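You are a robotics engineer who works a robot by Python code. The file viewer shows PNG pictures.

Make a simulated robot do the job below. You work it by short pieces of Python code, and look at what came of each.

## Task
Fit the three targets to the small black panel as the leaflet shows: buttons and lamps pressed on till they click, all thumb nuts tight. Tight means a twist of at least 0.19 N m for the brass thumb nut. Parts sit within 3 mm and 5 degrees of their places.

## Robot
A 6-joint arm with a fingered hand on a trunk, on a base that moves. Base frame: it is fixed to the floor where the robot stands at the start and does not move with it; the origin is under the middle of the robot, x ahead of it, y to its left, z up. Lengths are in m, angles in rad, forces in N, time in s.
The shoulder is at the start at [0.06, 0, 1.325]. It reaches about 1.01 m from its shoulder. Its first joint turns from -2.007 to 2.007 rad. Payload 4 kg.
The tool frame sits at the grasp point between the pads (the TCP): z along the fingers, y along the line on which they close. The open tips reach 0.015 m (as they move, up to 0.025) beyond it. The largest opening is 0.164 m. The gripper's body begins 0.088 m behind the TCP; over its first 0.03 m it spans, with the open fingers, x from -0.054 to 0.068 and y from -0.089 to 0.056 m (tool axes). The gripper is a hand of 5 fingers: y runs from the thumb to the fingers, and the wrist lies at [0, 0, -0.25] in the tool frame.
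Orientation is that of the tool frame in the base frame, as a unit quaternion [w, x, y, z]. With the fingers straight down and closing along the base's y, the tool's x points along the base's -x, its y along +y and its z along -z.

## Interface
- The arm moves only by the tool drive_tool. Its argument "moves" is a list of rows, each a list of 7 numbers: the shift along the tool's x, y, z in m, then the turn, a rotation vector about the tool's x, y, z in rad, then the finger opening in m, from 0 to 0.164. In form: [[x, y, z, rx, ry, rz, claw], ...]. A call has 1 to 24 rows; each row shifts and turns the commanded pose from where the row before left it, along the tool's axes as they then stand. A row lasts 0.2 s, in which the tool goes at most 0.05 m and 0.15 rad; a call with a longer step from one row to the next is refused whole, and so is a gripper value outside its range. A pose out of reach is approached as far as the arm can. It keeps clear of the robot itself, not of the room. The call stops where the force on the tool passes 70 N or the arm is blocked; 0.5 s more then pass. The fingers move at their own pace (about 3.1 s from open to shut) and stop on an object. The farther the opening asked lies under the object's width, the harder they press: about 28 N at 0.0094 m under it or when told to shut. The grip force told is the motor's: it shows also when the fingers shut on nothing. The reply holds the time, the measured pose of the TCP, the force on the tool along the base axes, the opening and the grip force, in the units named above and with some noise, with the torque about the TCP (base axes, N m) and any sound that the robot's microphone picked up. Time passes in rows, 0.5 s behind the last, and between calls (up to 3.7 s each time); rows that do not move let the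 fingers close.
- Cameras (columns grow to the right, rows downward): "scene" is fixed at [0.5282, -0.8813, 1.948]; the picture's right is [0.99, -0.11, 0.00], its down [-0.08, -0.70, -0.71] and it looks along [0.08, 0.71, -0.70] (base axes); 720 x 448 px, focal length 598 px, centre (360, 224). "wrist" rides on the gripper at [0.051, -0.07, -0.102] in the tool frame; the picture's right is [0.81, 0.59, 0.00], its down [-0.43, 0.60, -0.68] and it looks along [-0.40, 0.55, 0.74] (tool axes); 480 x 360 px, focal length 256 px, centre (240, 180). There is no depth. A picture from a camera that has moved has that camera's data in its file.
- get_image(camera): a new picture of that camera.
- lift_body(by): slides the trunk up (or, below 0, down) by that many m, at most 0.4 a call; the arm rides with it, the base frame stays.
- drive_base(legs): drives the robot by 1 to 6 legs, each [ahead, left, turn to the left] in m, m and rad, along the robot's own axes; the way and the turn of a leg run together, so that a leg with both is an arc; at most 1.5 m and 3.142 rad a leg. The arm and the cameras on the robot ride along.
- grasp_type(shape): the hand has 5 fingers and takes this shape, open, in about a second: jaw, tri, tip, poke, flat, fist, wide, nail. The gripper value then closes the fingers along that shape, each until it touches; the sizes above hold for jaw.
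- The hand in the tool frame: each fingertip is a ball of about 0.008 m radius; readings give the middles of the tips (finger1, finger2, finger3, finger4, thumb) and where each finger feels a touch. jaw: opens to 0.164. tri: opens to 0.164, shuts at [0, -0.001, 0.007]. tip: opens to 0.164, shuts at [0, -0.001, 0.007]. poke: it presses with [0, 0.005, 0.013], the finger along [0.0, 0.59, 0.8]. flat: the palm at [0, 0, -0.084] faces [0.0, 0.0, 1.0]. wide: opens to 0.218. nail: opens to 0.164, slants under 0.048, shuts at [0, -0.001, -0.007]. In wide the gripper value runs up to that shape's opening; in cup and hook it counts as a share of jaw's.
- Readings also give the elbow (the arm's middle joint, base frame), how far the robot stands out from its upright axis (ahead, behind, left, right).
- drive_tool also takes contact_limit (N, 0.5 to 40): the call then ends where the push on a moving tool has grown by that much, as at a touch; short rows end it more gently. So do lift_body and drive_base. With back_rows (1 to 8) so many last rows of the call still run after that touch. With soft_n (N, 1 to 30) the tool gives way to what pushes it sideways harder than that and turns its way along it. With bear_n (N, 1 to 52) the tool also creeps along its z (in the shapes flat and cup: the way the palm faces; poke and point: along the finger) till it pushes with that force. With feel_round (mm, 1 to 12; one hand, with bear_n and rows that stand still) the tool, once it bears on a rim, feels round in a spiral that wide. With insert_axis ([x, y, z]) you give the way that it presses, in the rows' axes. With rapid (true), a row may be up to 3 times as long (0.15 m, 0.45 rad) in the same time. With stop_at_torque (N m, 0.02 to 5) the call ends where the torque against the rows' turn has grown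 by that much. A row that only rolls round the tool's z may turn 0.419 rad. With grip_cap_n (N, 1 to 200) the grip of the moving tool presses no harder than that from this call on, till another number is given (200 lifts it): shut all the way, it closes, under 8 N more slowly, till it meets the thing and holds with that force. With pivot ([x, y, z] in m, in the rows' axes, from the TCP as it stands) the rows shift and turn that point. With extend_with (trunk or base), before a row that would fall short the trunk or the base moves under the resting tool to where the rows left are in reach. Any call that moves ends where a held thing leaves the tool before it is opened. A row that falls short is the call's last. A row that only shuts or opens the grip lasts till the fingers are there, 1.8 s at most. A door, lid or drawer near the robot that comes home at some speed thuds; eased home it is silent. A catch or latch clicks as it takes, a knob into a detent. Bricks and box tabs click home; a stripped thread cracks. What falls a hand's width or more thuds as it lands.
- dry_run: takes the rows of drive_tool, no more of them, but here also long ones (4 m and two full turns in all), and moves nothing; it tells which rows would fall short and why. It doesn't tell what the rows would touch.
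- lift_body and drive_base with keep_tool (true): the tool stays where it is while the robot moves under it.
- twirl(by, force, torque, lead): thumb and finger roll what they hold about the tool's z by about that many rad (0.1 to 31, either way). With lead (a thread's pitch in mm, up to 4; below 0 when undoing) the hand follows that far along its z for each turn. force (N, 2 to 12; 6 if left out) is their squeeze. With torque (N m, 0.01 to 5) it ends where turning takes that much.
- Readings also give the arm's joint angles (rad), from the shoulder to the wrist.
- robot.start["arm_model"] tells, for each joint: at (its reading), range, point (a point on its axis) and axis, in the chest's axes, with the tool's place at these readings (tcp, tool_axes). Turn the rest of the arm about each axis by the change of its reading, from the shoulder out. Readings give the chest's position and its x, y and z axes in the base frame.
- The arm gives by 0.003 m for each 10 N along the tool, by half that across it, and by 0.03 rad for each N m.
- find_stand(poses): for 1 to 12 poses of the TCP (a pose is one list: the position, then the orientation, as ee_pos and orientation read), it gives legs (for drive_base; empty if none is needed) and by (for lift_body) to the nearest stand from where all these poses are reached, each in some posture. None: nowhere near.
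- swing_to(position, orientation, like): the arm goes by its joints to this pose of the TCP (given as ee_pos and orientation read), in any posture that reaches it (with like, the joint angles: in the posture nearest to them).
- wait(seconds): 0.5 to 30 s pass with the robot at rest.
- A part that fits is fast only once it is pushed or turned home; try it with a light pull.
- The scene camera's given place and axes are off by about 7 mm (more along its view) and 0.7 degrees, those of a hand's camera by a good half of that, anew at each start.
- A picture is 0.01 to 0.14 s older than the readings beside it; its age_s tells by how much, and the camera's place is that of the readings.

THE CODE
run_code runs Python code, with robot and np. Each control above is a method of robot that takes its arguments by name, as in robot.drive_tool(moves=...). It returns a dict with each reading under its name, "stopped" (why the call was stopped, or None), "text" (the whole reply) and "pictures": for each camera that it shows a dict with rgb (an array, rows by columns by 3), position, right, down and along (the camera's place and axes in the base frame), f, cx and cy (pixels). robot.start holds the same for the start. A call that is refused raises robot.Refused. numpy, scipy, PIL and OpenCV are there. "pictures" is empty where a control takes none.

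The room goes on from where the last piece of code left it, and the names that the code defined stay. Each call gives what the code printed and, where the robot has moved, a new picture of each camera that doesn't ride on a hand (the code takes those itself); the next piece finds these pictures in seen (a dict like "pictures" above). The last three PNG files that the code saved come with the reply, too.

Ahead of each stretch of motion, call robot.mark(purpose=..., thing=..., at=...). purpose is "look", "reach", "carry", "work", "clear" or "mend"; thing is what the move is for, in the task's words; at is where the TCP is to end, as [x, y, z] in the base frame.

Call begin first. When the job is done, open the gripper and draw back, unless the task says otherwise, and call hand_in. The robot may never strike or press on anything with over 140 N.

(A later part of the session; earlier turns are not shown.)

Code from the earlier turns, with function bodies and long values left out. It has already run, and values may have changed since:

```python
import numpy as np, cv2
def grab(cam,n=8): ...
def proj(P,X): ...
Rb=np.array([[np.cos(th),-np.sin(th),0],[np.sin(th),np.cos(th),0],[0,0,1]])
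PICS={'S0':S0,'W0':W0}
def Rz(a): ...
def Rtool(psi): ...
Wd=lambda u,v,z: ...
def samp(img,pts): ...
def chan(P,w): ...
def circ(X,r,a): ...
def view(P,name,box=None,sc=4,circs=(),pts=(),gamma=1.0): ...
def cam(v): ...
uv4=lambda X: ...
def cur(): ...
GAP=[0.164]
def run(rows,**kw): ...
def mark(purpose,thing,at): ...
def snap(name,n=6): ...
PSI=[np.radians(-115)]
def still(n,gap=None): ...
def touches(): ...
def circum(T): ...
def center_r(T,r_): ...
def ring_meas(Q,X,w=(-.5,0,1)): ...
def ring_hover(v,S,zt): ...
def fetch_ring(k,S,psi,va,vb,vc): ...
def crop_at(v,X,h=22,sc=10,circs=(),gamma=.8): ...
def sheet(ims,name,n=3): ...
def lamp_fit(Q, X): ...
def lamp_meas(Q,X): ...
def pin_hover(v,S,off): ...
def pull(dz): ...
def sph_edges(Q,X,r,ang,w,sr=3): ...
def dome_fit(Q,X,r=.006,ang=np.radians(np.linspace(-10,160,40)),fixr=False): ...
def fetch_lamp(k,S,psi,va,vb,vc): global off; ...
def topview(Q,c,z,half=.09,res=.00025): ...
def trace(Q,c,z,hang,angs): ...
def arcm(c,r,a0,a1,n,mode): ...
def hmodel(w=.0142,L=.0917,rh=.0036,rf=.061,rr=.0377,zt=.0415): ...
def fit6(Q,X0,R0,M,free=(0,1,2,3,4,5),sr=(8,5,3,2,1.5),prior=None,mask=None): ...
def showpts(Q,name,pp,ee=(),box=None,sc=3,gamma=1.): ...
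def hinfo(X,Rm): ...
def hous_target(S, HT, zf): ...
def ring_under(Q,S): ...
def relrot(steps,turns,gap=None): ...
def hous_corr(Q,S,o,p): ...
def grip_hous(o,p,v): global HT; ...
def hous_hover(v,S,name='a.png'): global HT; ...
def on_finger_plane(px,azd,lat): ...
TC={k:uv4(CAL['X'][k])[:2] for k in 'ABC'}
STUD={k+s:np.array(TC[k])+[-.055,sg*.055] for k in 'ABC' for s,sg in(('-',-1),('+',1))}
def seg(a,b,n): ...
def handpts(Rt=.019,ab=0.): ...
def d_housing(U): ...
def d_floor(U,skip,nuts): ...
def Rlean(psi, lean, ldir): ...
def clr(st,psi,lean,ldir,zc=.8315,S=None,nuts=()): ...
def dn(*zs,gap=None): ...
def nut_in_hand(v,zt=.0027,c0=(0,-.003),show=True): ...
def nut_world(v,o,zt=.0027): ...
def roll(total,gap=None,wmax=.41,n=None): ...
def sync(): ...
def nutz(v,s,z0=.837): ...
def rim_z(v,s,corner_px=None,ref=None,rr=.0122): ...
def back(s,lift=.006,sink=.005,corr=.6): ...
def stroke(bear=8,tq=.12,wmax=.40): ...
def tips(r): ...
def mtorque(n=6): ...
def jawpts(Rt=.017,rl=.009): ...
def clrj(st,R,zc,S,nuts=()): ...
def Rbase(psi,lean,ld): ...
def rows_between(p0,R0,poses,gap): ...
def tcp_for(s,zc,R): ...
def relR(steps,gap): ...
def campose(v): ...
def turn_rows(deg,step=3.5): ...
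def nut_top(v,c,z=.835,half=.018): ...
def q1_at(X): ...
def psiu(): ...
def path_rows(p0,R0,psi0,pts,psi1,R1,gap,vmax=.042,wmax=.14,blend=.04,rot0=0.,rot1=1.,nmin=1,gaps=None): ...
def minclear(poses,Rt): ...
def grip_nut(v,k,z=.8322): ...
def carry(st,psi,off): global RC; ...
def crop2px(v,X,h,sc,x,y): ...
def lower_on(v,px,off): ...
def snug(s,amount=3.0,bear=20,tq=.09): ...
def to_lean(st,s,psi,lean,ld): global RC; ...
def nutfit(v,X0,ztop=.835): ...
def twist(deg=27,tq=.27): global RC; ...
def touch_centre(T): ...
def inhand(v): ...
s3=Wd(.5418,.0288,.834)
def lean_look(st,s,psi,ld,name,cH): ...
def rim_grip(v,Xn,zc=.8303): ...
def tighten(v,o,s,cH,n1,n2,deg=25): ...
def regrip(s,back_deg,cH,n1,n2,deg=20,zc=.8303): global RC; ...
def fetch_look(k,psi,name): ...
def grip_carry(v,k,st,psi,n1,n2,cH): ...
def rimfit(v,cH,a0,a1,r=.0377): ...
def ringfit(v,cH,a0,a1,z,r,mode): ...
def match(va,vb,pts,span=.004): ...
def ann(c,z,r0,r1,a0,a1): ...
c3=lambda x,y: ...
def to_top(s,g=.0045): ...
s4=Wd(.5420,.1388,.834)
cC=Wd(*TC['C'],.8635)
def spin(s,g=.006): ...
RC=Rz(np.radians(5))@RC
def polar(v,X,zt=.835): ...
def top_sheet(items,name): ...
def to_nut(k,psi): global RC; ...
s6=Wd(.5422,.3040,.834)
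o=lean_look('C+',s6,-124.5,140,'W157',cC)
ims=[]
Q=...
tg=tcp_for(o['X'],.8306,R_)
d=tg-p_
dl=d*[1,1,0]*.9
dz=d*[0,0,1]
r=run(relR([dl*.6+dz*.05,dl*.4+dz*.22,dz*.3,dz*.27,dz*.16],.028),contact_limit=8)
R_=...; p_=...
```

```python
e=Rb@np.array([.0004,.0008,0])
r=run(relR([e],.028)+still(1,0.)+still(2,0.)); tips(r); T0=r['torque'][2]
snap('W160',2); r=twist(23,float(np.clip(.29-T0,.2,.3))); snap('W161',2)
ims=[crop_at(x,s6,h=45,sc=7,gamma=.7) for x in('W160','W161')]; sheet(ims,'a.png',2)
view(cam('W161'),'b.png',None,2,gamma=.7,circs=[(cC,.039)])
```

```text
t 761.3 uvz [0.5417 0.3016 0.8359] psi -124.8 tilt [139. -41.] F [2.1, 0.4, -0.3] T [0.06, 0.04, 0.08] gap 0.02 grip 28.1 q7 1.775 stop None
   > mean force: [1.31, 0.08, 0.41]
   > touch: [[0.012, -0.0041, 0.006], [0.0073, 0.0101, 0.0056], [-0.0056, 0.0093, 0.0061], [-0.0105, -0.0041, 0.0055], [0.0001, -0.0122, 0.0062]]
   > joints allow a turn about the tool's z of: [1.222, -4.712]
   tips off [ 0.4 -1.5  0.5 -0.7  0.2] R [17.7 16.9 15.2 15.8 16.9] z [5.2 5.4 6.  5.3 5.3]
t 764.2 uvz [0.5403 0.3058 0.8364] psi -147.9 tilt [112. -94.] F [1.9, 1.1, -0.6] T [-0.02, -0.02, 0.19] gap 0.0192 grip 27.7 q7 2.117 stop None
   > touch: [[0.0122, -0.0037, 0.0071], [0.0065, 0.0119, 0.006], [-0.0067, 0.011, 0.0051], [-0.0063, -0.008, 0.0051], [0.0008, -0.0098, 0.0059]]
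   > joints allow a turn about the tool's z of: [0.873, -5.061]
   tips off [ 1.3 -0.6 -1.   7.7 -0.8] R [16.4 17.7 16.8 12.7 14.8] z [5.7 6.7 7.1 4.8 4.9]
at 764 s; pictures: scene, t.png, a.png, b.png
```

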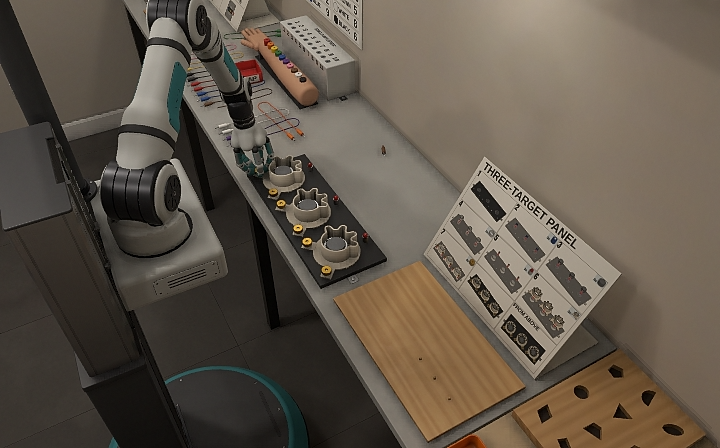

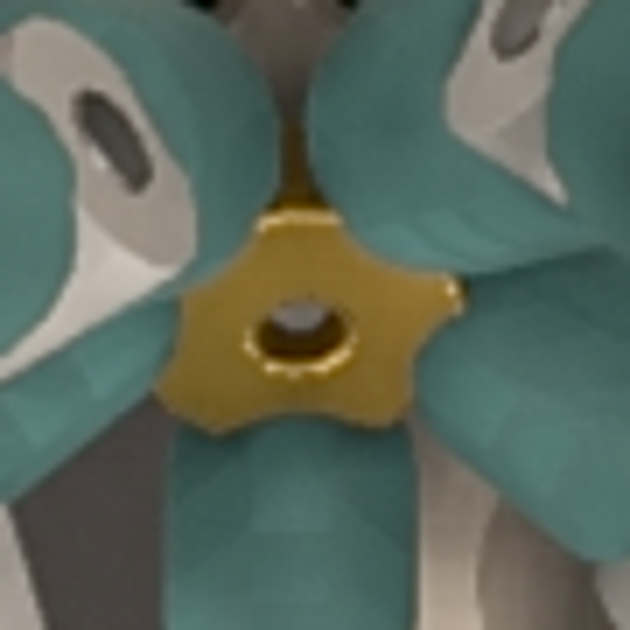

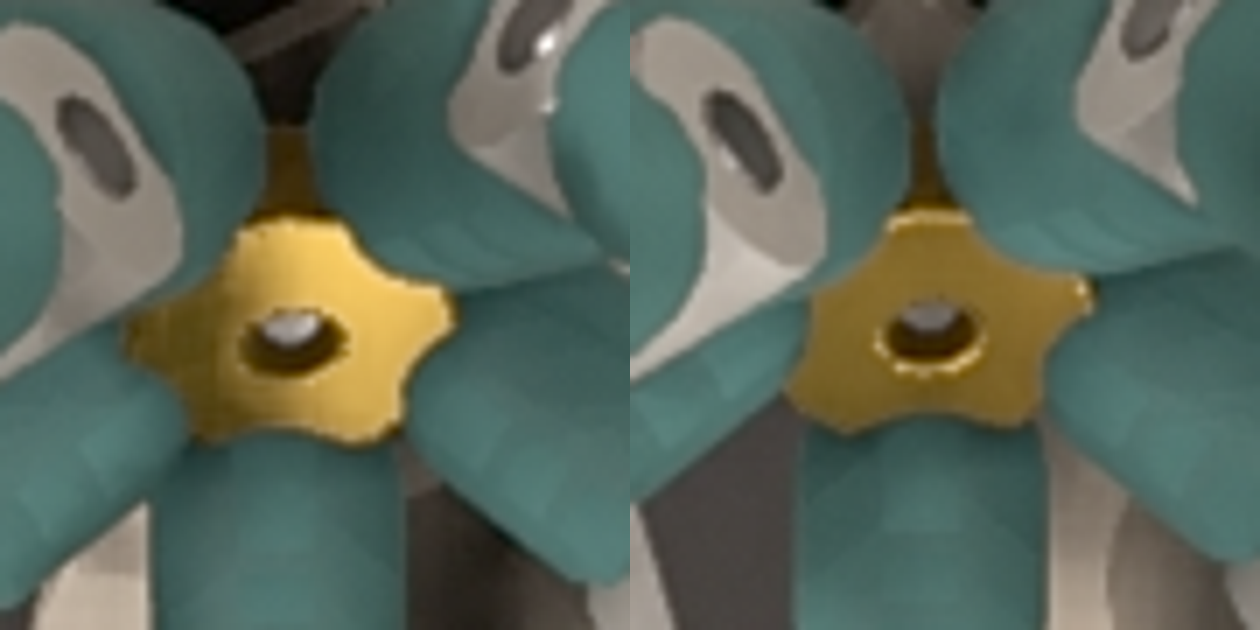

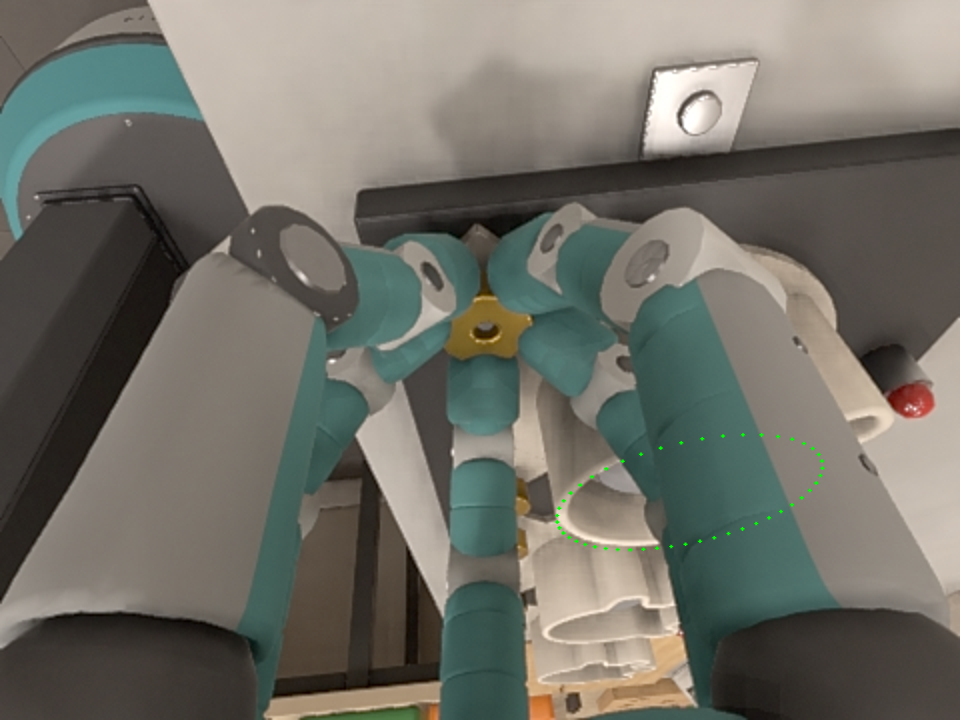

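```python
r=regrip(s6,22,cC,'W162','W163',deg=21,zc=.8306)
```

```text
t 766.4 uvz [0.5405 0.3061 0.8367] psi -126.1 tilt [139. -47.] F [-0.2, -1.0, 0.8] T [0.02, -0.02, -0.01] gap 0.0249 grip 0.0 q7 1.791 stop None
   > touch: [[0.0113, -0.0008, 0.0078], [0.0078, 0.0099, 0.0062], [-0.007, 0.0124, 0.0059], [-0.0087, -0.006, 0.006], [-0.0022, -0.0112, 0.0069]]
   > joints allow a turn about the tool's z of: [1.222, -4.712]
err [ 0.7 -1.2  0.5]
t 768.5 uvz [0.5426 0.3041 0.8366] psi -126.1 tilt [135. -45.] F [3.0, 2.4, -2.4] T [0.0, 0.01, 0.0] gap 0.0246 grip 28.0 q7 1.787 stop None
   > mean force: [0.89, 0.77, -0.51]
   > touch: [[0.012, -0.0027, 0.0046], [0.0071, 0.0093, 0.0048], [-0.0069, 0.0098, 0.0064], [-0.0111, -0.0036, 0.0057], [-0.0009, -0.0139, 0.0065]]
   > joints allow a turn about the tool's z of: [1.222, -4.712]
   tips off [ 0.4 -0.3  0.1 -0.8 -0.3] R [16.7 16.8 17.1 17.2 16.2] z [5.1 5.3 5.3 5.  4.7]
t 770.9 uvz [0.5424 0.3039 0.8369] psi -143.3 tilt [121. -94.] F [-3.5, 0.5, 0.5] T [-0.04, -0.01, 0.33] gap 0.0241 grip 28.2 q7 2.051 stop stopped in row 7: the torque grew by the amount asked; the commanded pose is now the measured one
   > touch: [[0.012, -0.0042, 0.0046], [0.0082, 0.0094, 0.0068], [-0.0054, 0.0093, 0.0059], [-0.0107, -0.0039, 0.0045], [0.0001, -0.0124, 0.0049]]
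   > joints allow a turn about the tool's z of: [0.873, -5.061]
   > stopped in row 7: the torque grew by the amount asked; the commanded pose is now the measured one
   tips off [-1.5 -1.8 -0.2 -0.1  0. ] R [17.3 16.1 16.4 15.6 16.3] z [4.8 4.8 3.8 4.9 3.3]
at 771 s; pictures: scene, t.png, a.png, b.png
```

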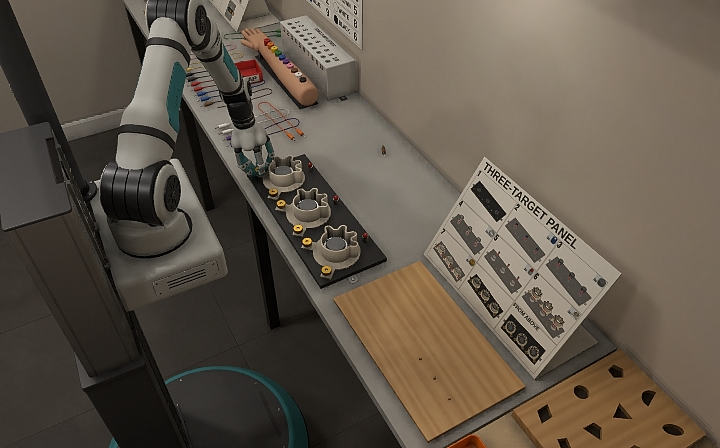

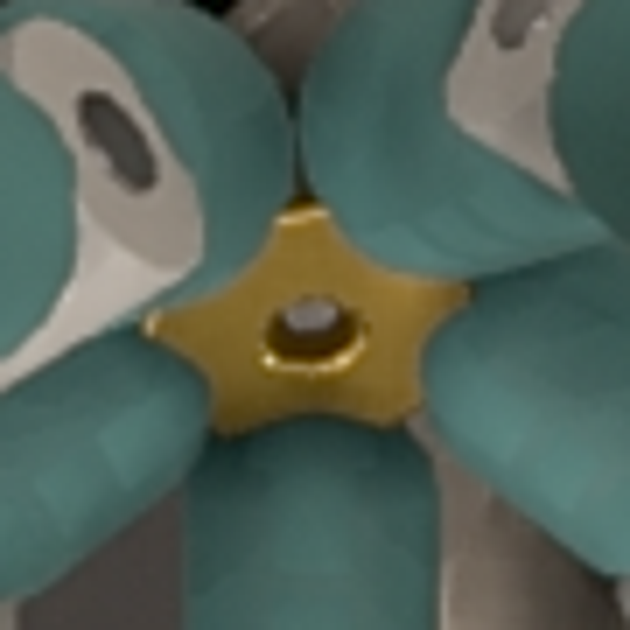

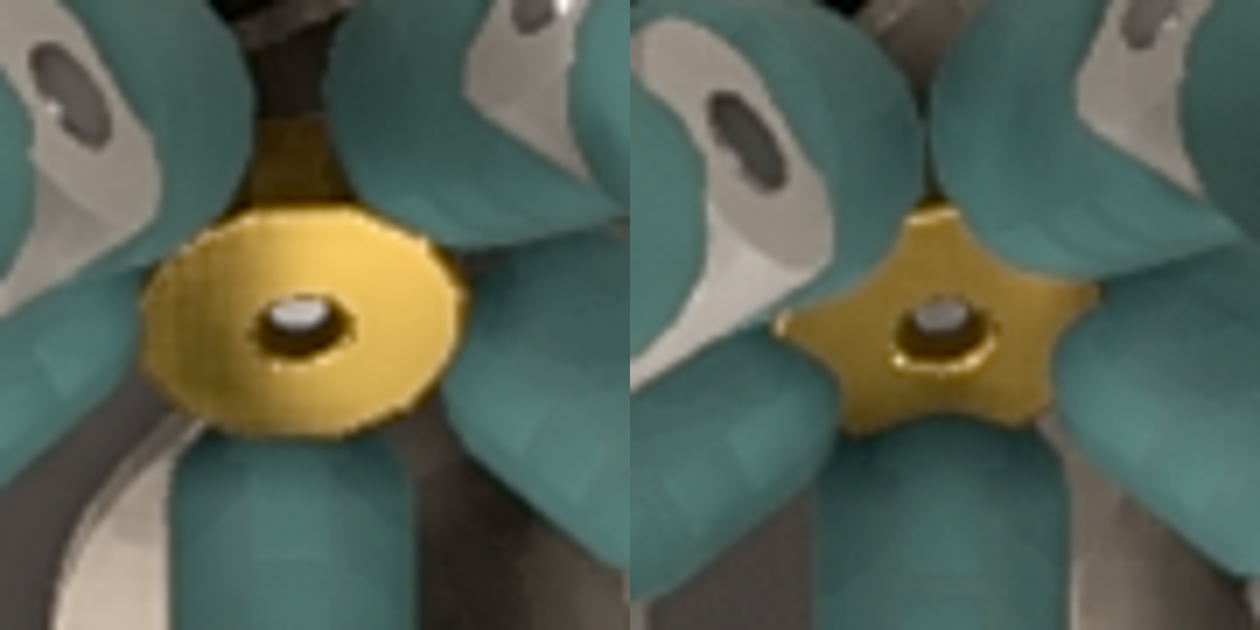

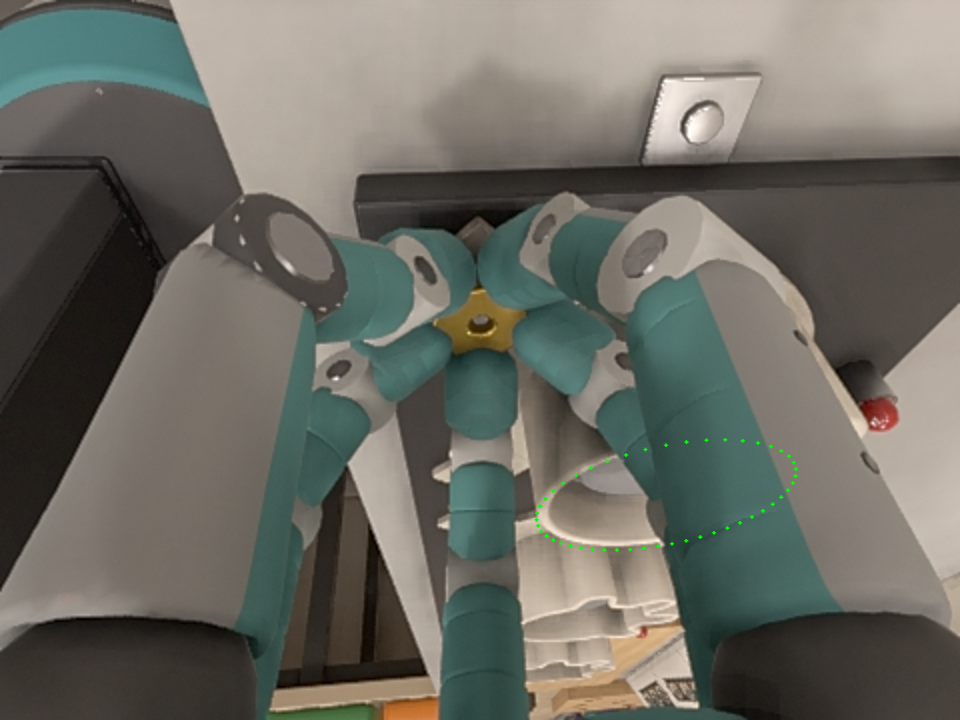

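```python
end=Wd(.46,.13,1.03); mark('clear','thumb nut',end); GAP[0]=.026
rows=turn_rows(-4,4); RC=Rz(np.radians(4))@RC
r=run(rows+still(2,.026)); snap('W164',3); p,R=cur(); ps=np.radians(-54)
rows,poses=path_rows(p,R,psiu(),[p+[0,0,.11],end],ps,Rtool(ps),.164,rot0=.03,rot1=0.,gaps=(.026,.075),blend=.06,vmax=.035)
print(len(rows),minclear(poses,.021))
r=run(rows+still(2,.164)); PSI[0]=ps; RC=Rtool(ps)
Q=snap('W165',10); view(cam('W165'),'a.png',None,3,gamma=.8)
PICS['S7']=grab('scene',10); view(cam('S7'),'b.png',(235,140,405,305),6,gamma=.8)
top_sheet([('W159',s6),('W162',s6),('W164',s6)],'c.png')
```

```text
t 771.6 uvz [0.5424 0.304  0.8384] psi -139.9 tilt [128. -83.] F [0.2, -1.3, 0.7] T [-0.01, -0.01, -0.01] gap 0.0267 grip 0.0 q7 2.002 stop None
   > mean force: [0.13, -1.1, 0.82]
   > touch: [[0.0118, -0.0047, 0.0063], [0.0079, 0.0074, 0.0058], [-0.0064, 0.0099, 0.0059], [-0.0114, -0.004, 0.0068], [-0.001, -0.0125, 0.005]]
   > joints allow a turn about the tool's z of: [0.873, -4.887]
14 2.0
t 775.6 uvz [0.4605 0.1288 1.0269] psi -54.2 tilt [-2. -6.] F [0.6, -0.4, -0.2] T [-0.03, -0.01, 0.0] gap 0.1634 grip 0.0 q7 0.099 stop None
   > mean force: [-0.06, -0.11, -0.13]
   > joints allow a turn about the tool's z of: [2.793, -2.967]
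at 776 s; pictures: scene, a.png, b.png, c.png
```

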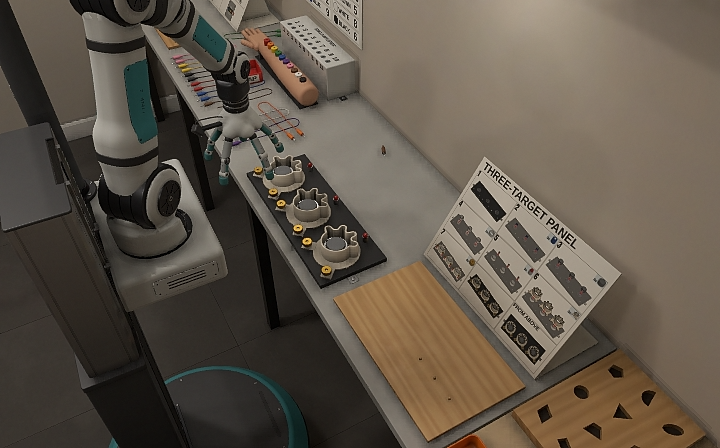

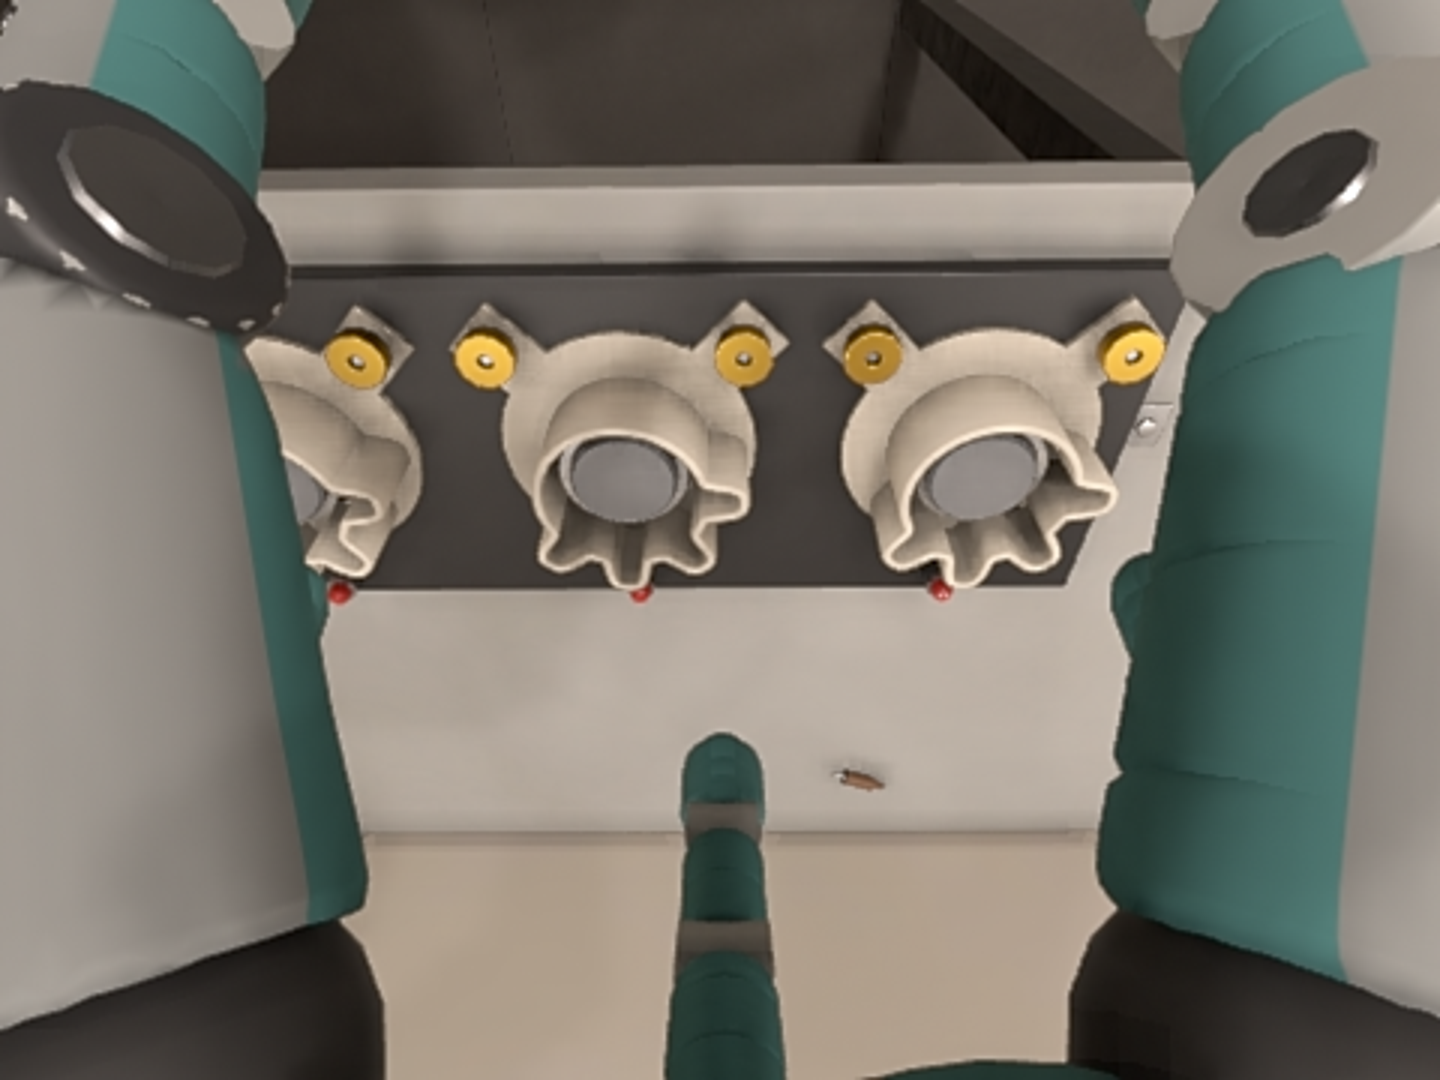

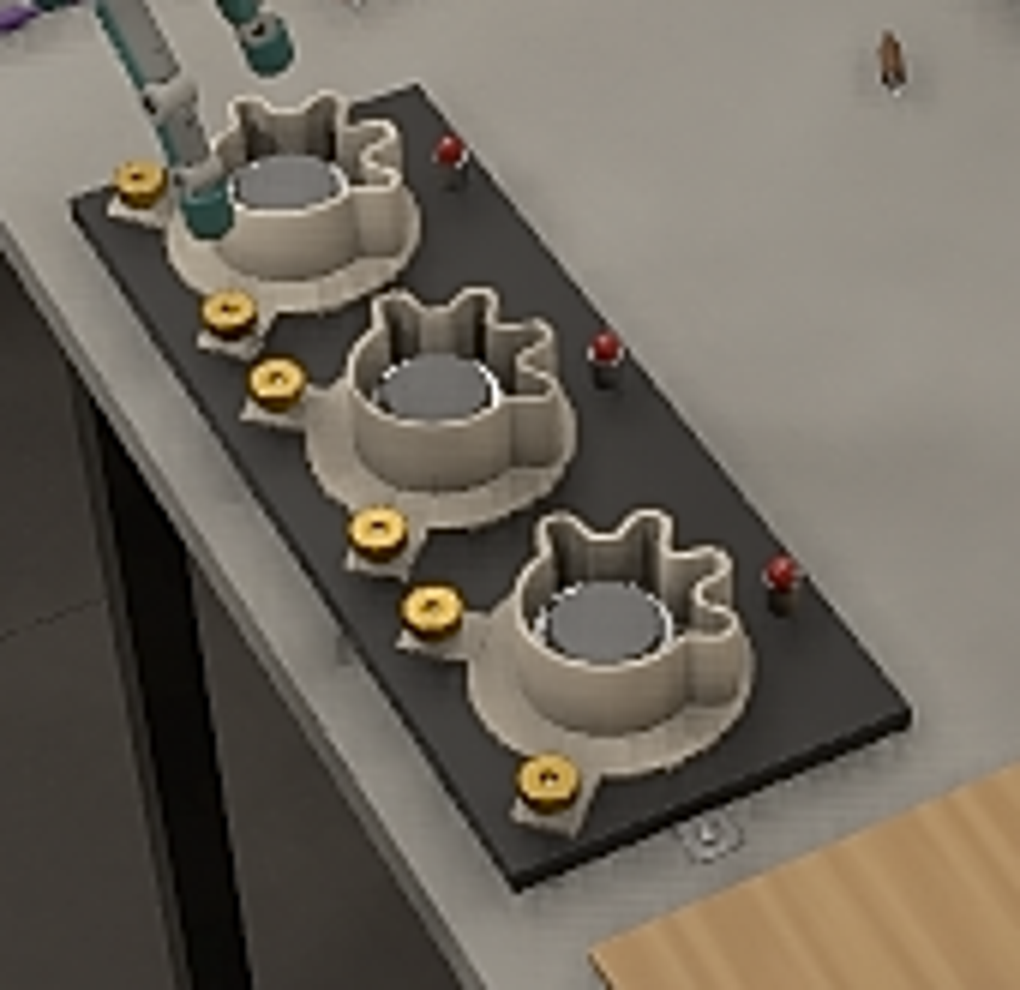

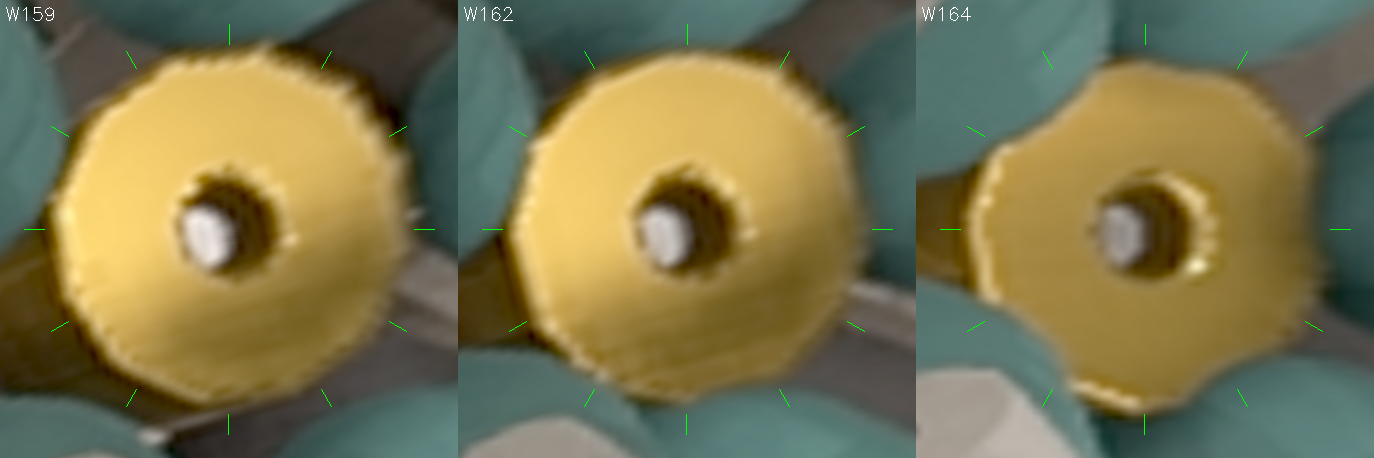

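```python
top_sheet([('W128',s3),('W131',s3),('W165',s3),('W138',s4),('W141',s4),('W145',s4)],'a.png')
Q=cam('W165'); circs=[]
for k in 'ABC':
    c=Wd(*TC[k],.8635); circs+= [(c,.0377),(c-[0,0,.0422],.061,(255,0,0))]
for k in STUD: circs.append((Wd(*STUD[k],.835),.0122,(0,0,255)))
view(Q,'b.png',(90,80,400,220),5,gamma=.8,circs=circs)
Q=cam('S7'); view(Q,'c.png',(235,140,405,305),6,gamma=.8,circs=circs)
```

```text
at 776 s; pictures: a.png, b.png, c.png
```

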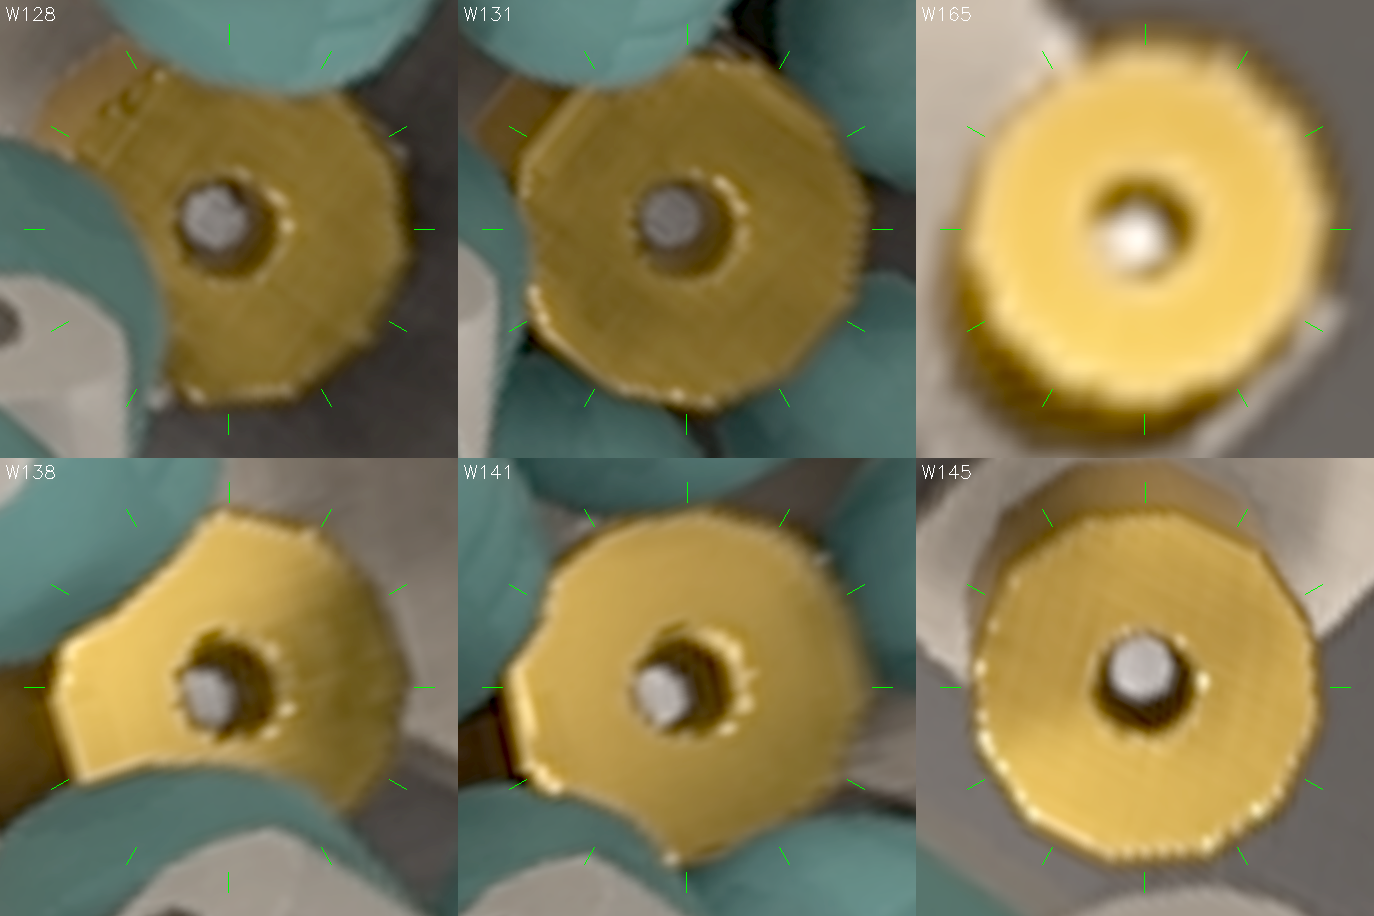

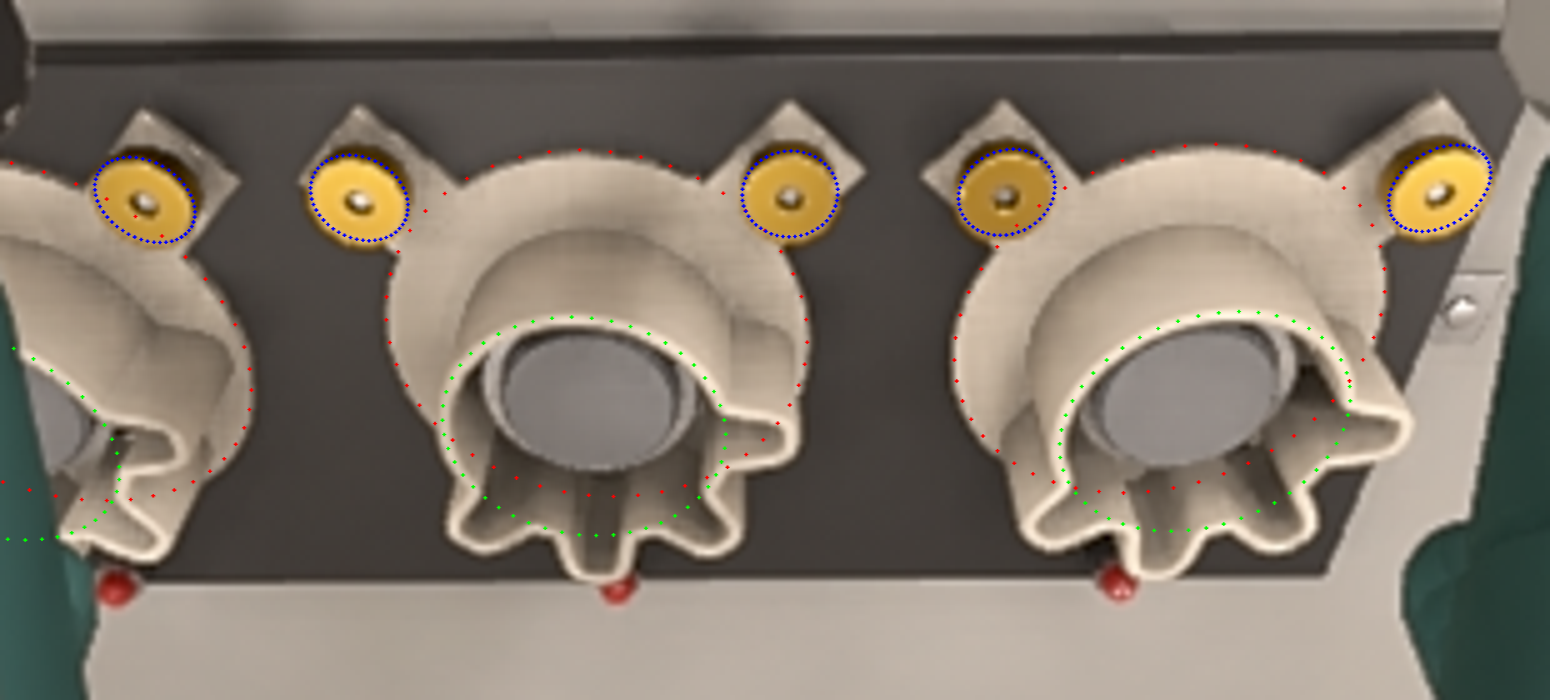

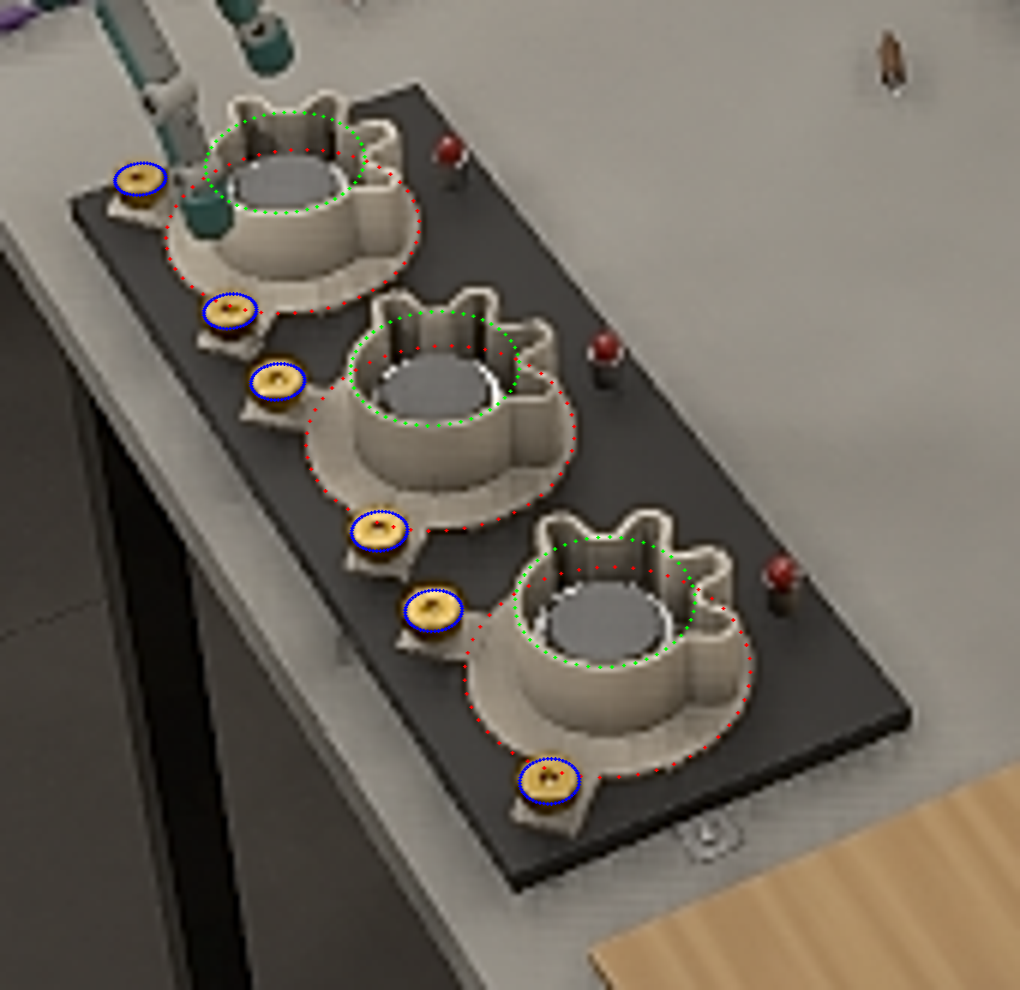

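```python
def holefit(v,s):
    Q=cam(v); g=chan(Q,(1,1,1)); a=np.linspace(0,2*np.pi,40,endpoint=False); yel=chan(Q,(1,.5,-1.5)); best=None
    for du in np.arange(-.004,.0041,.0002):
        for dv in np.arange(-.004,.0041,.0002):
            X=np.r_[s[:2]+[du,dv],.835]; sc=samp(yel,proj(Q,circ(X,.0046,a))).mean()-samp(yel,proj(Q,circ(X,.0028,a))).mean()
            if best is None or sc>best[0]: best=(sc,X)
    return best[1]
def top_sheet2(items,name,n=3):
    ims=[]
    for v,s in items:
        X=holefit(v,s); I=topview(cam(v),uv4(X)[:2],.835,half=.016,res=.00006); I=(255*(I/255.)**.55).astype(np.uint8).copy(); m=I.shape[0]/2
        for a in np.arange(0,360,10):
            t=np.radians(a); l=250 if a%30==0 else 228
            cv2.line(I,(int(m-218*np.sin(t)),int(m-218*np.cos(t))),(int(m-l*np.sin(t)),int(m-l*np.cos(t))),(0,255,0),1)
        cv2.putText(I,v,(5,20),0,.6,(255,255,255),1); ims.append(I)
    sheet(ims,name,n)
top_sheet2([(v,s4) for v in('W138','W139','W140','W141','W142','W145')],'a.png')
top_sheet2([(v,s6) for v in('W159','W160','W161','W162','W163','W164')],'b.png')
```

```text
at 776 s; pictures: a.png, b.png
```

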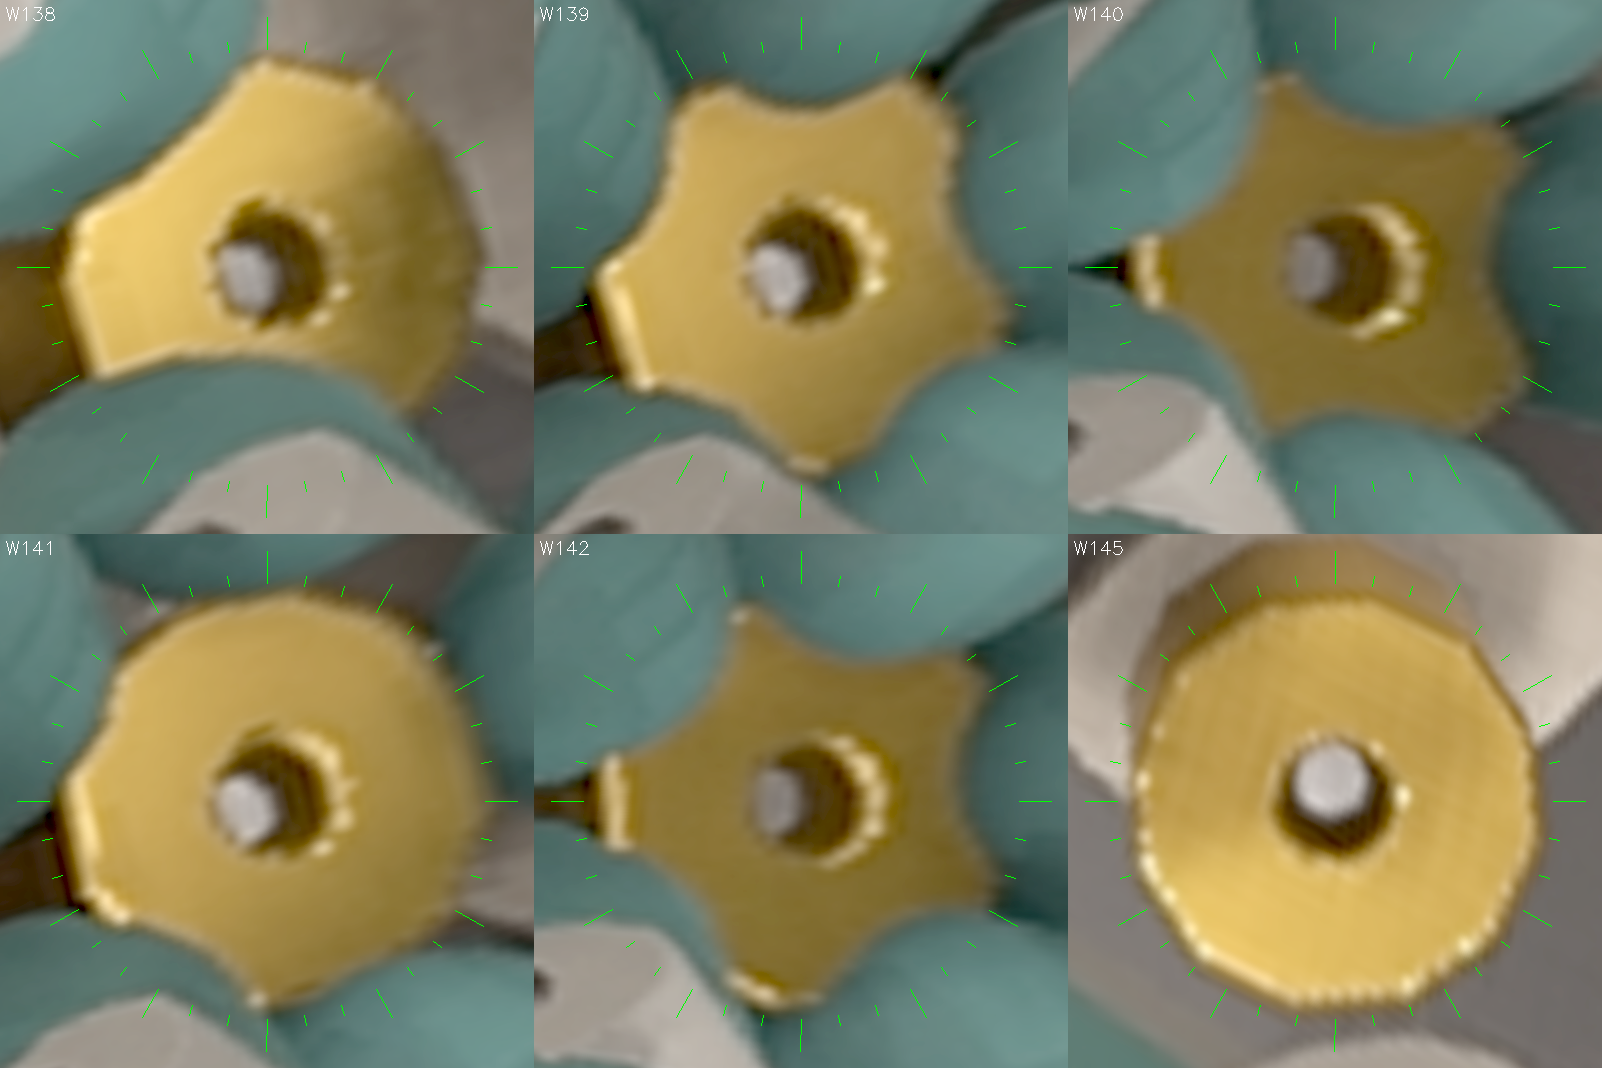

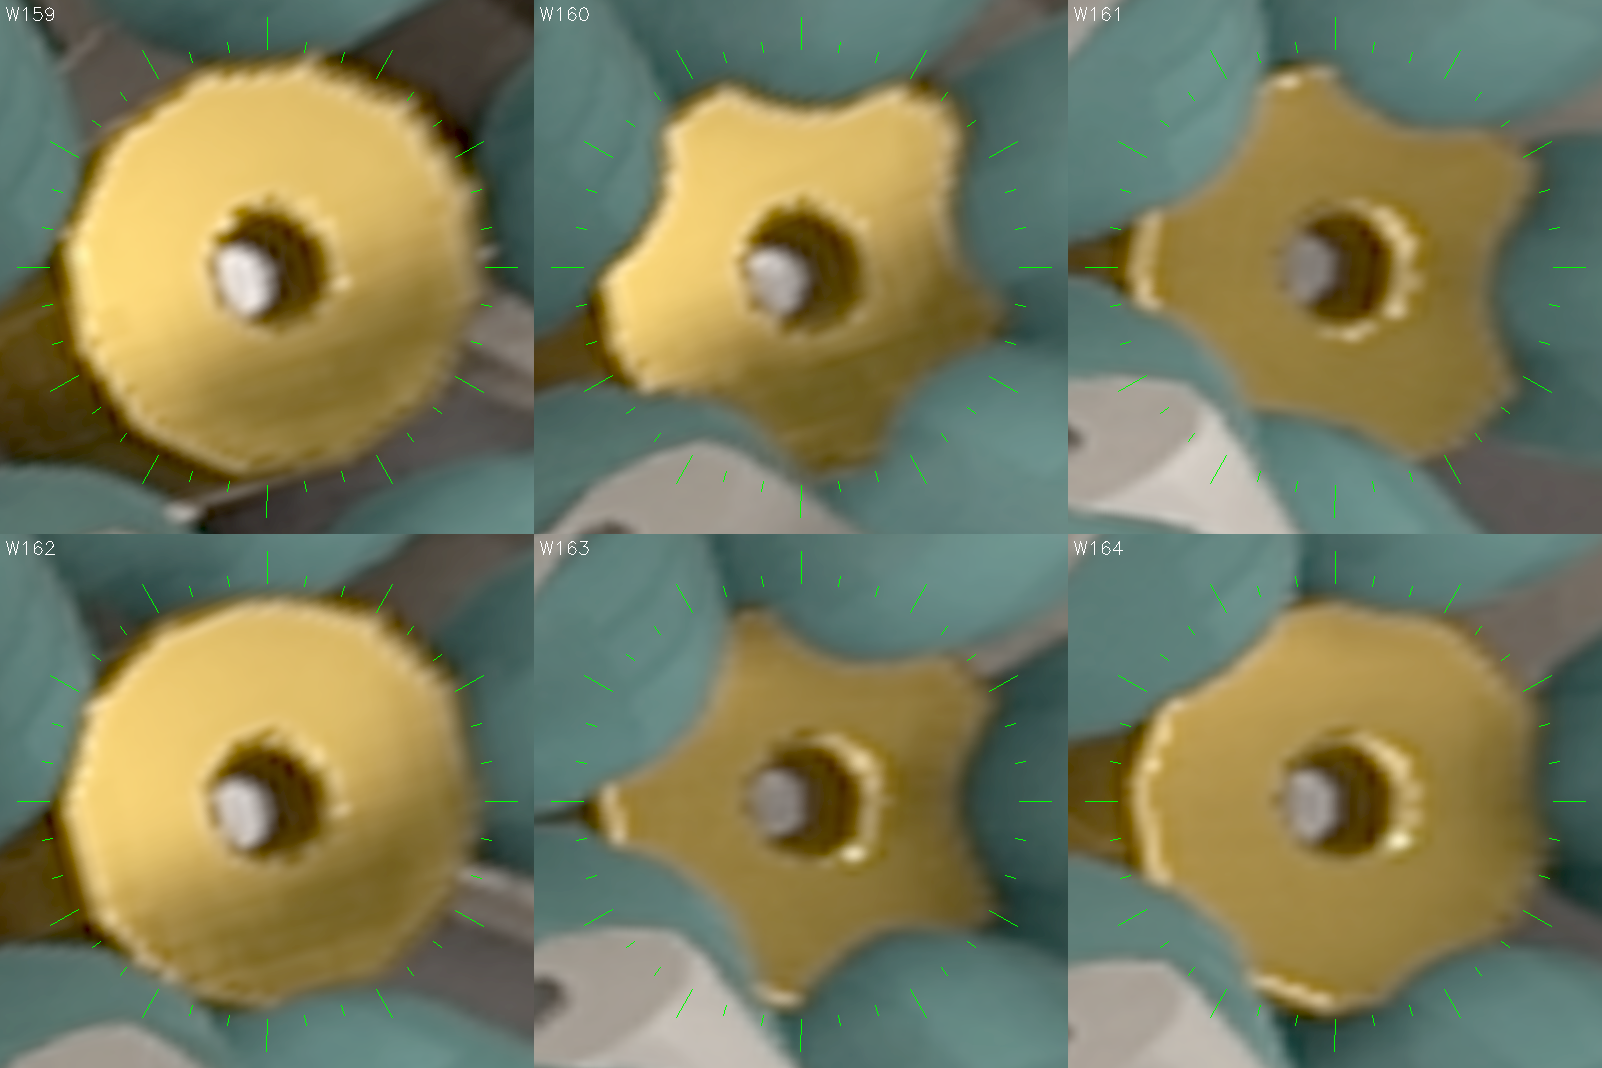

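Request:
hand_in()

```text
Handed in.
```

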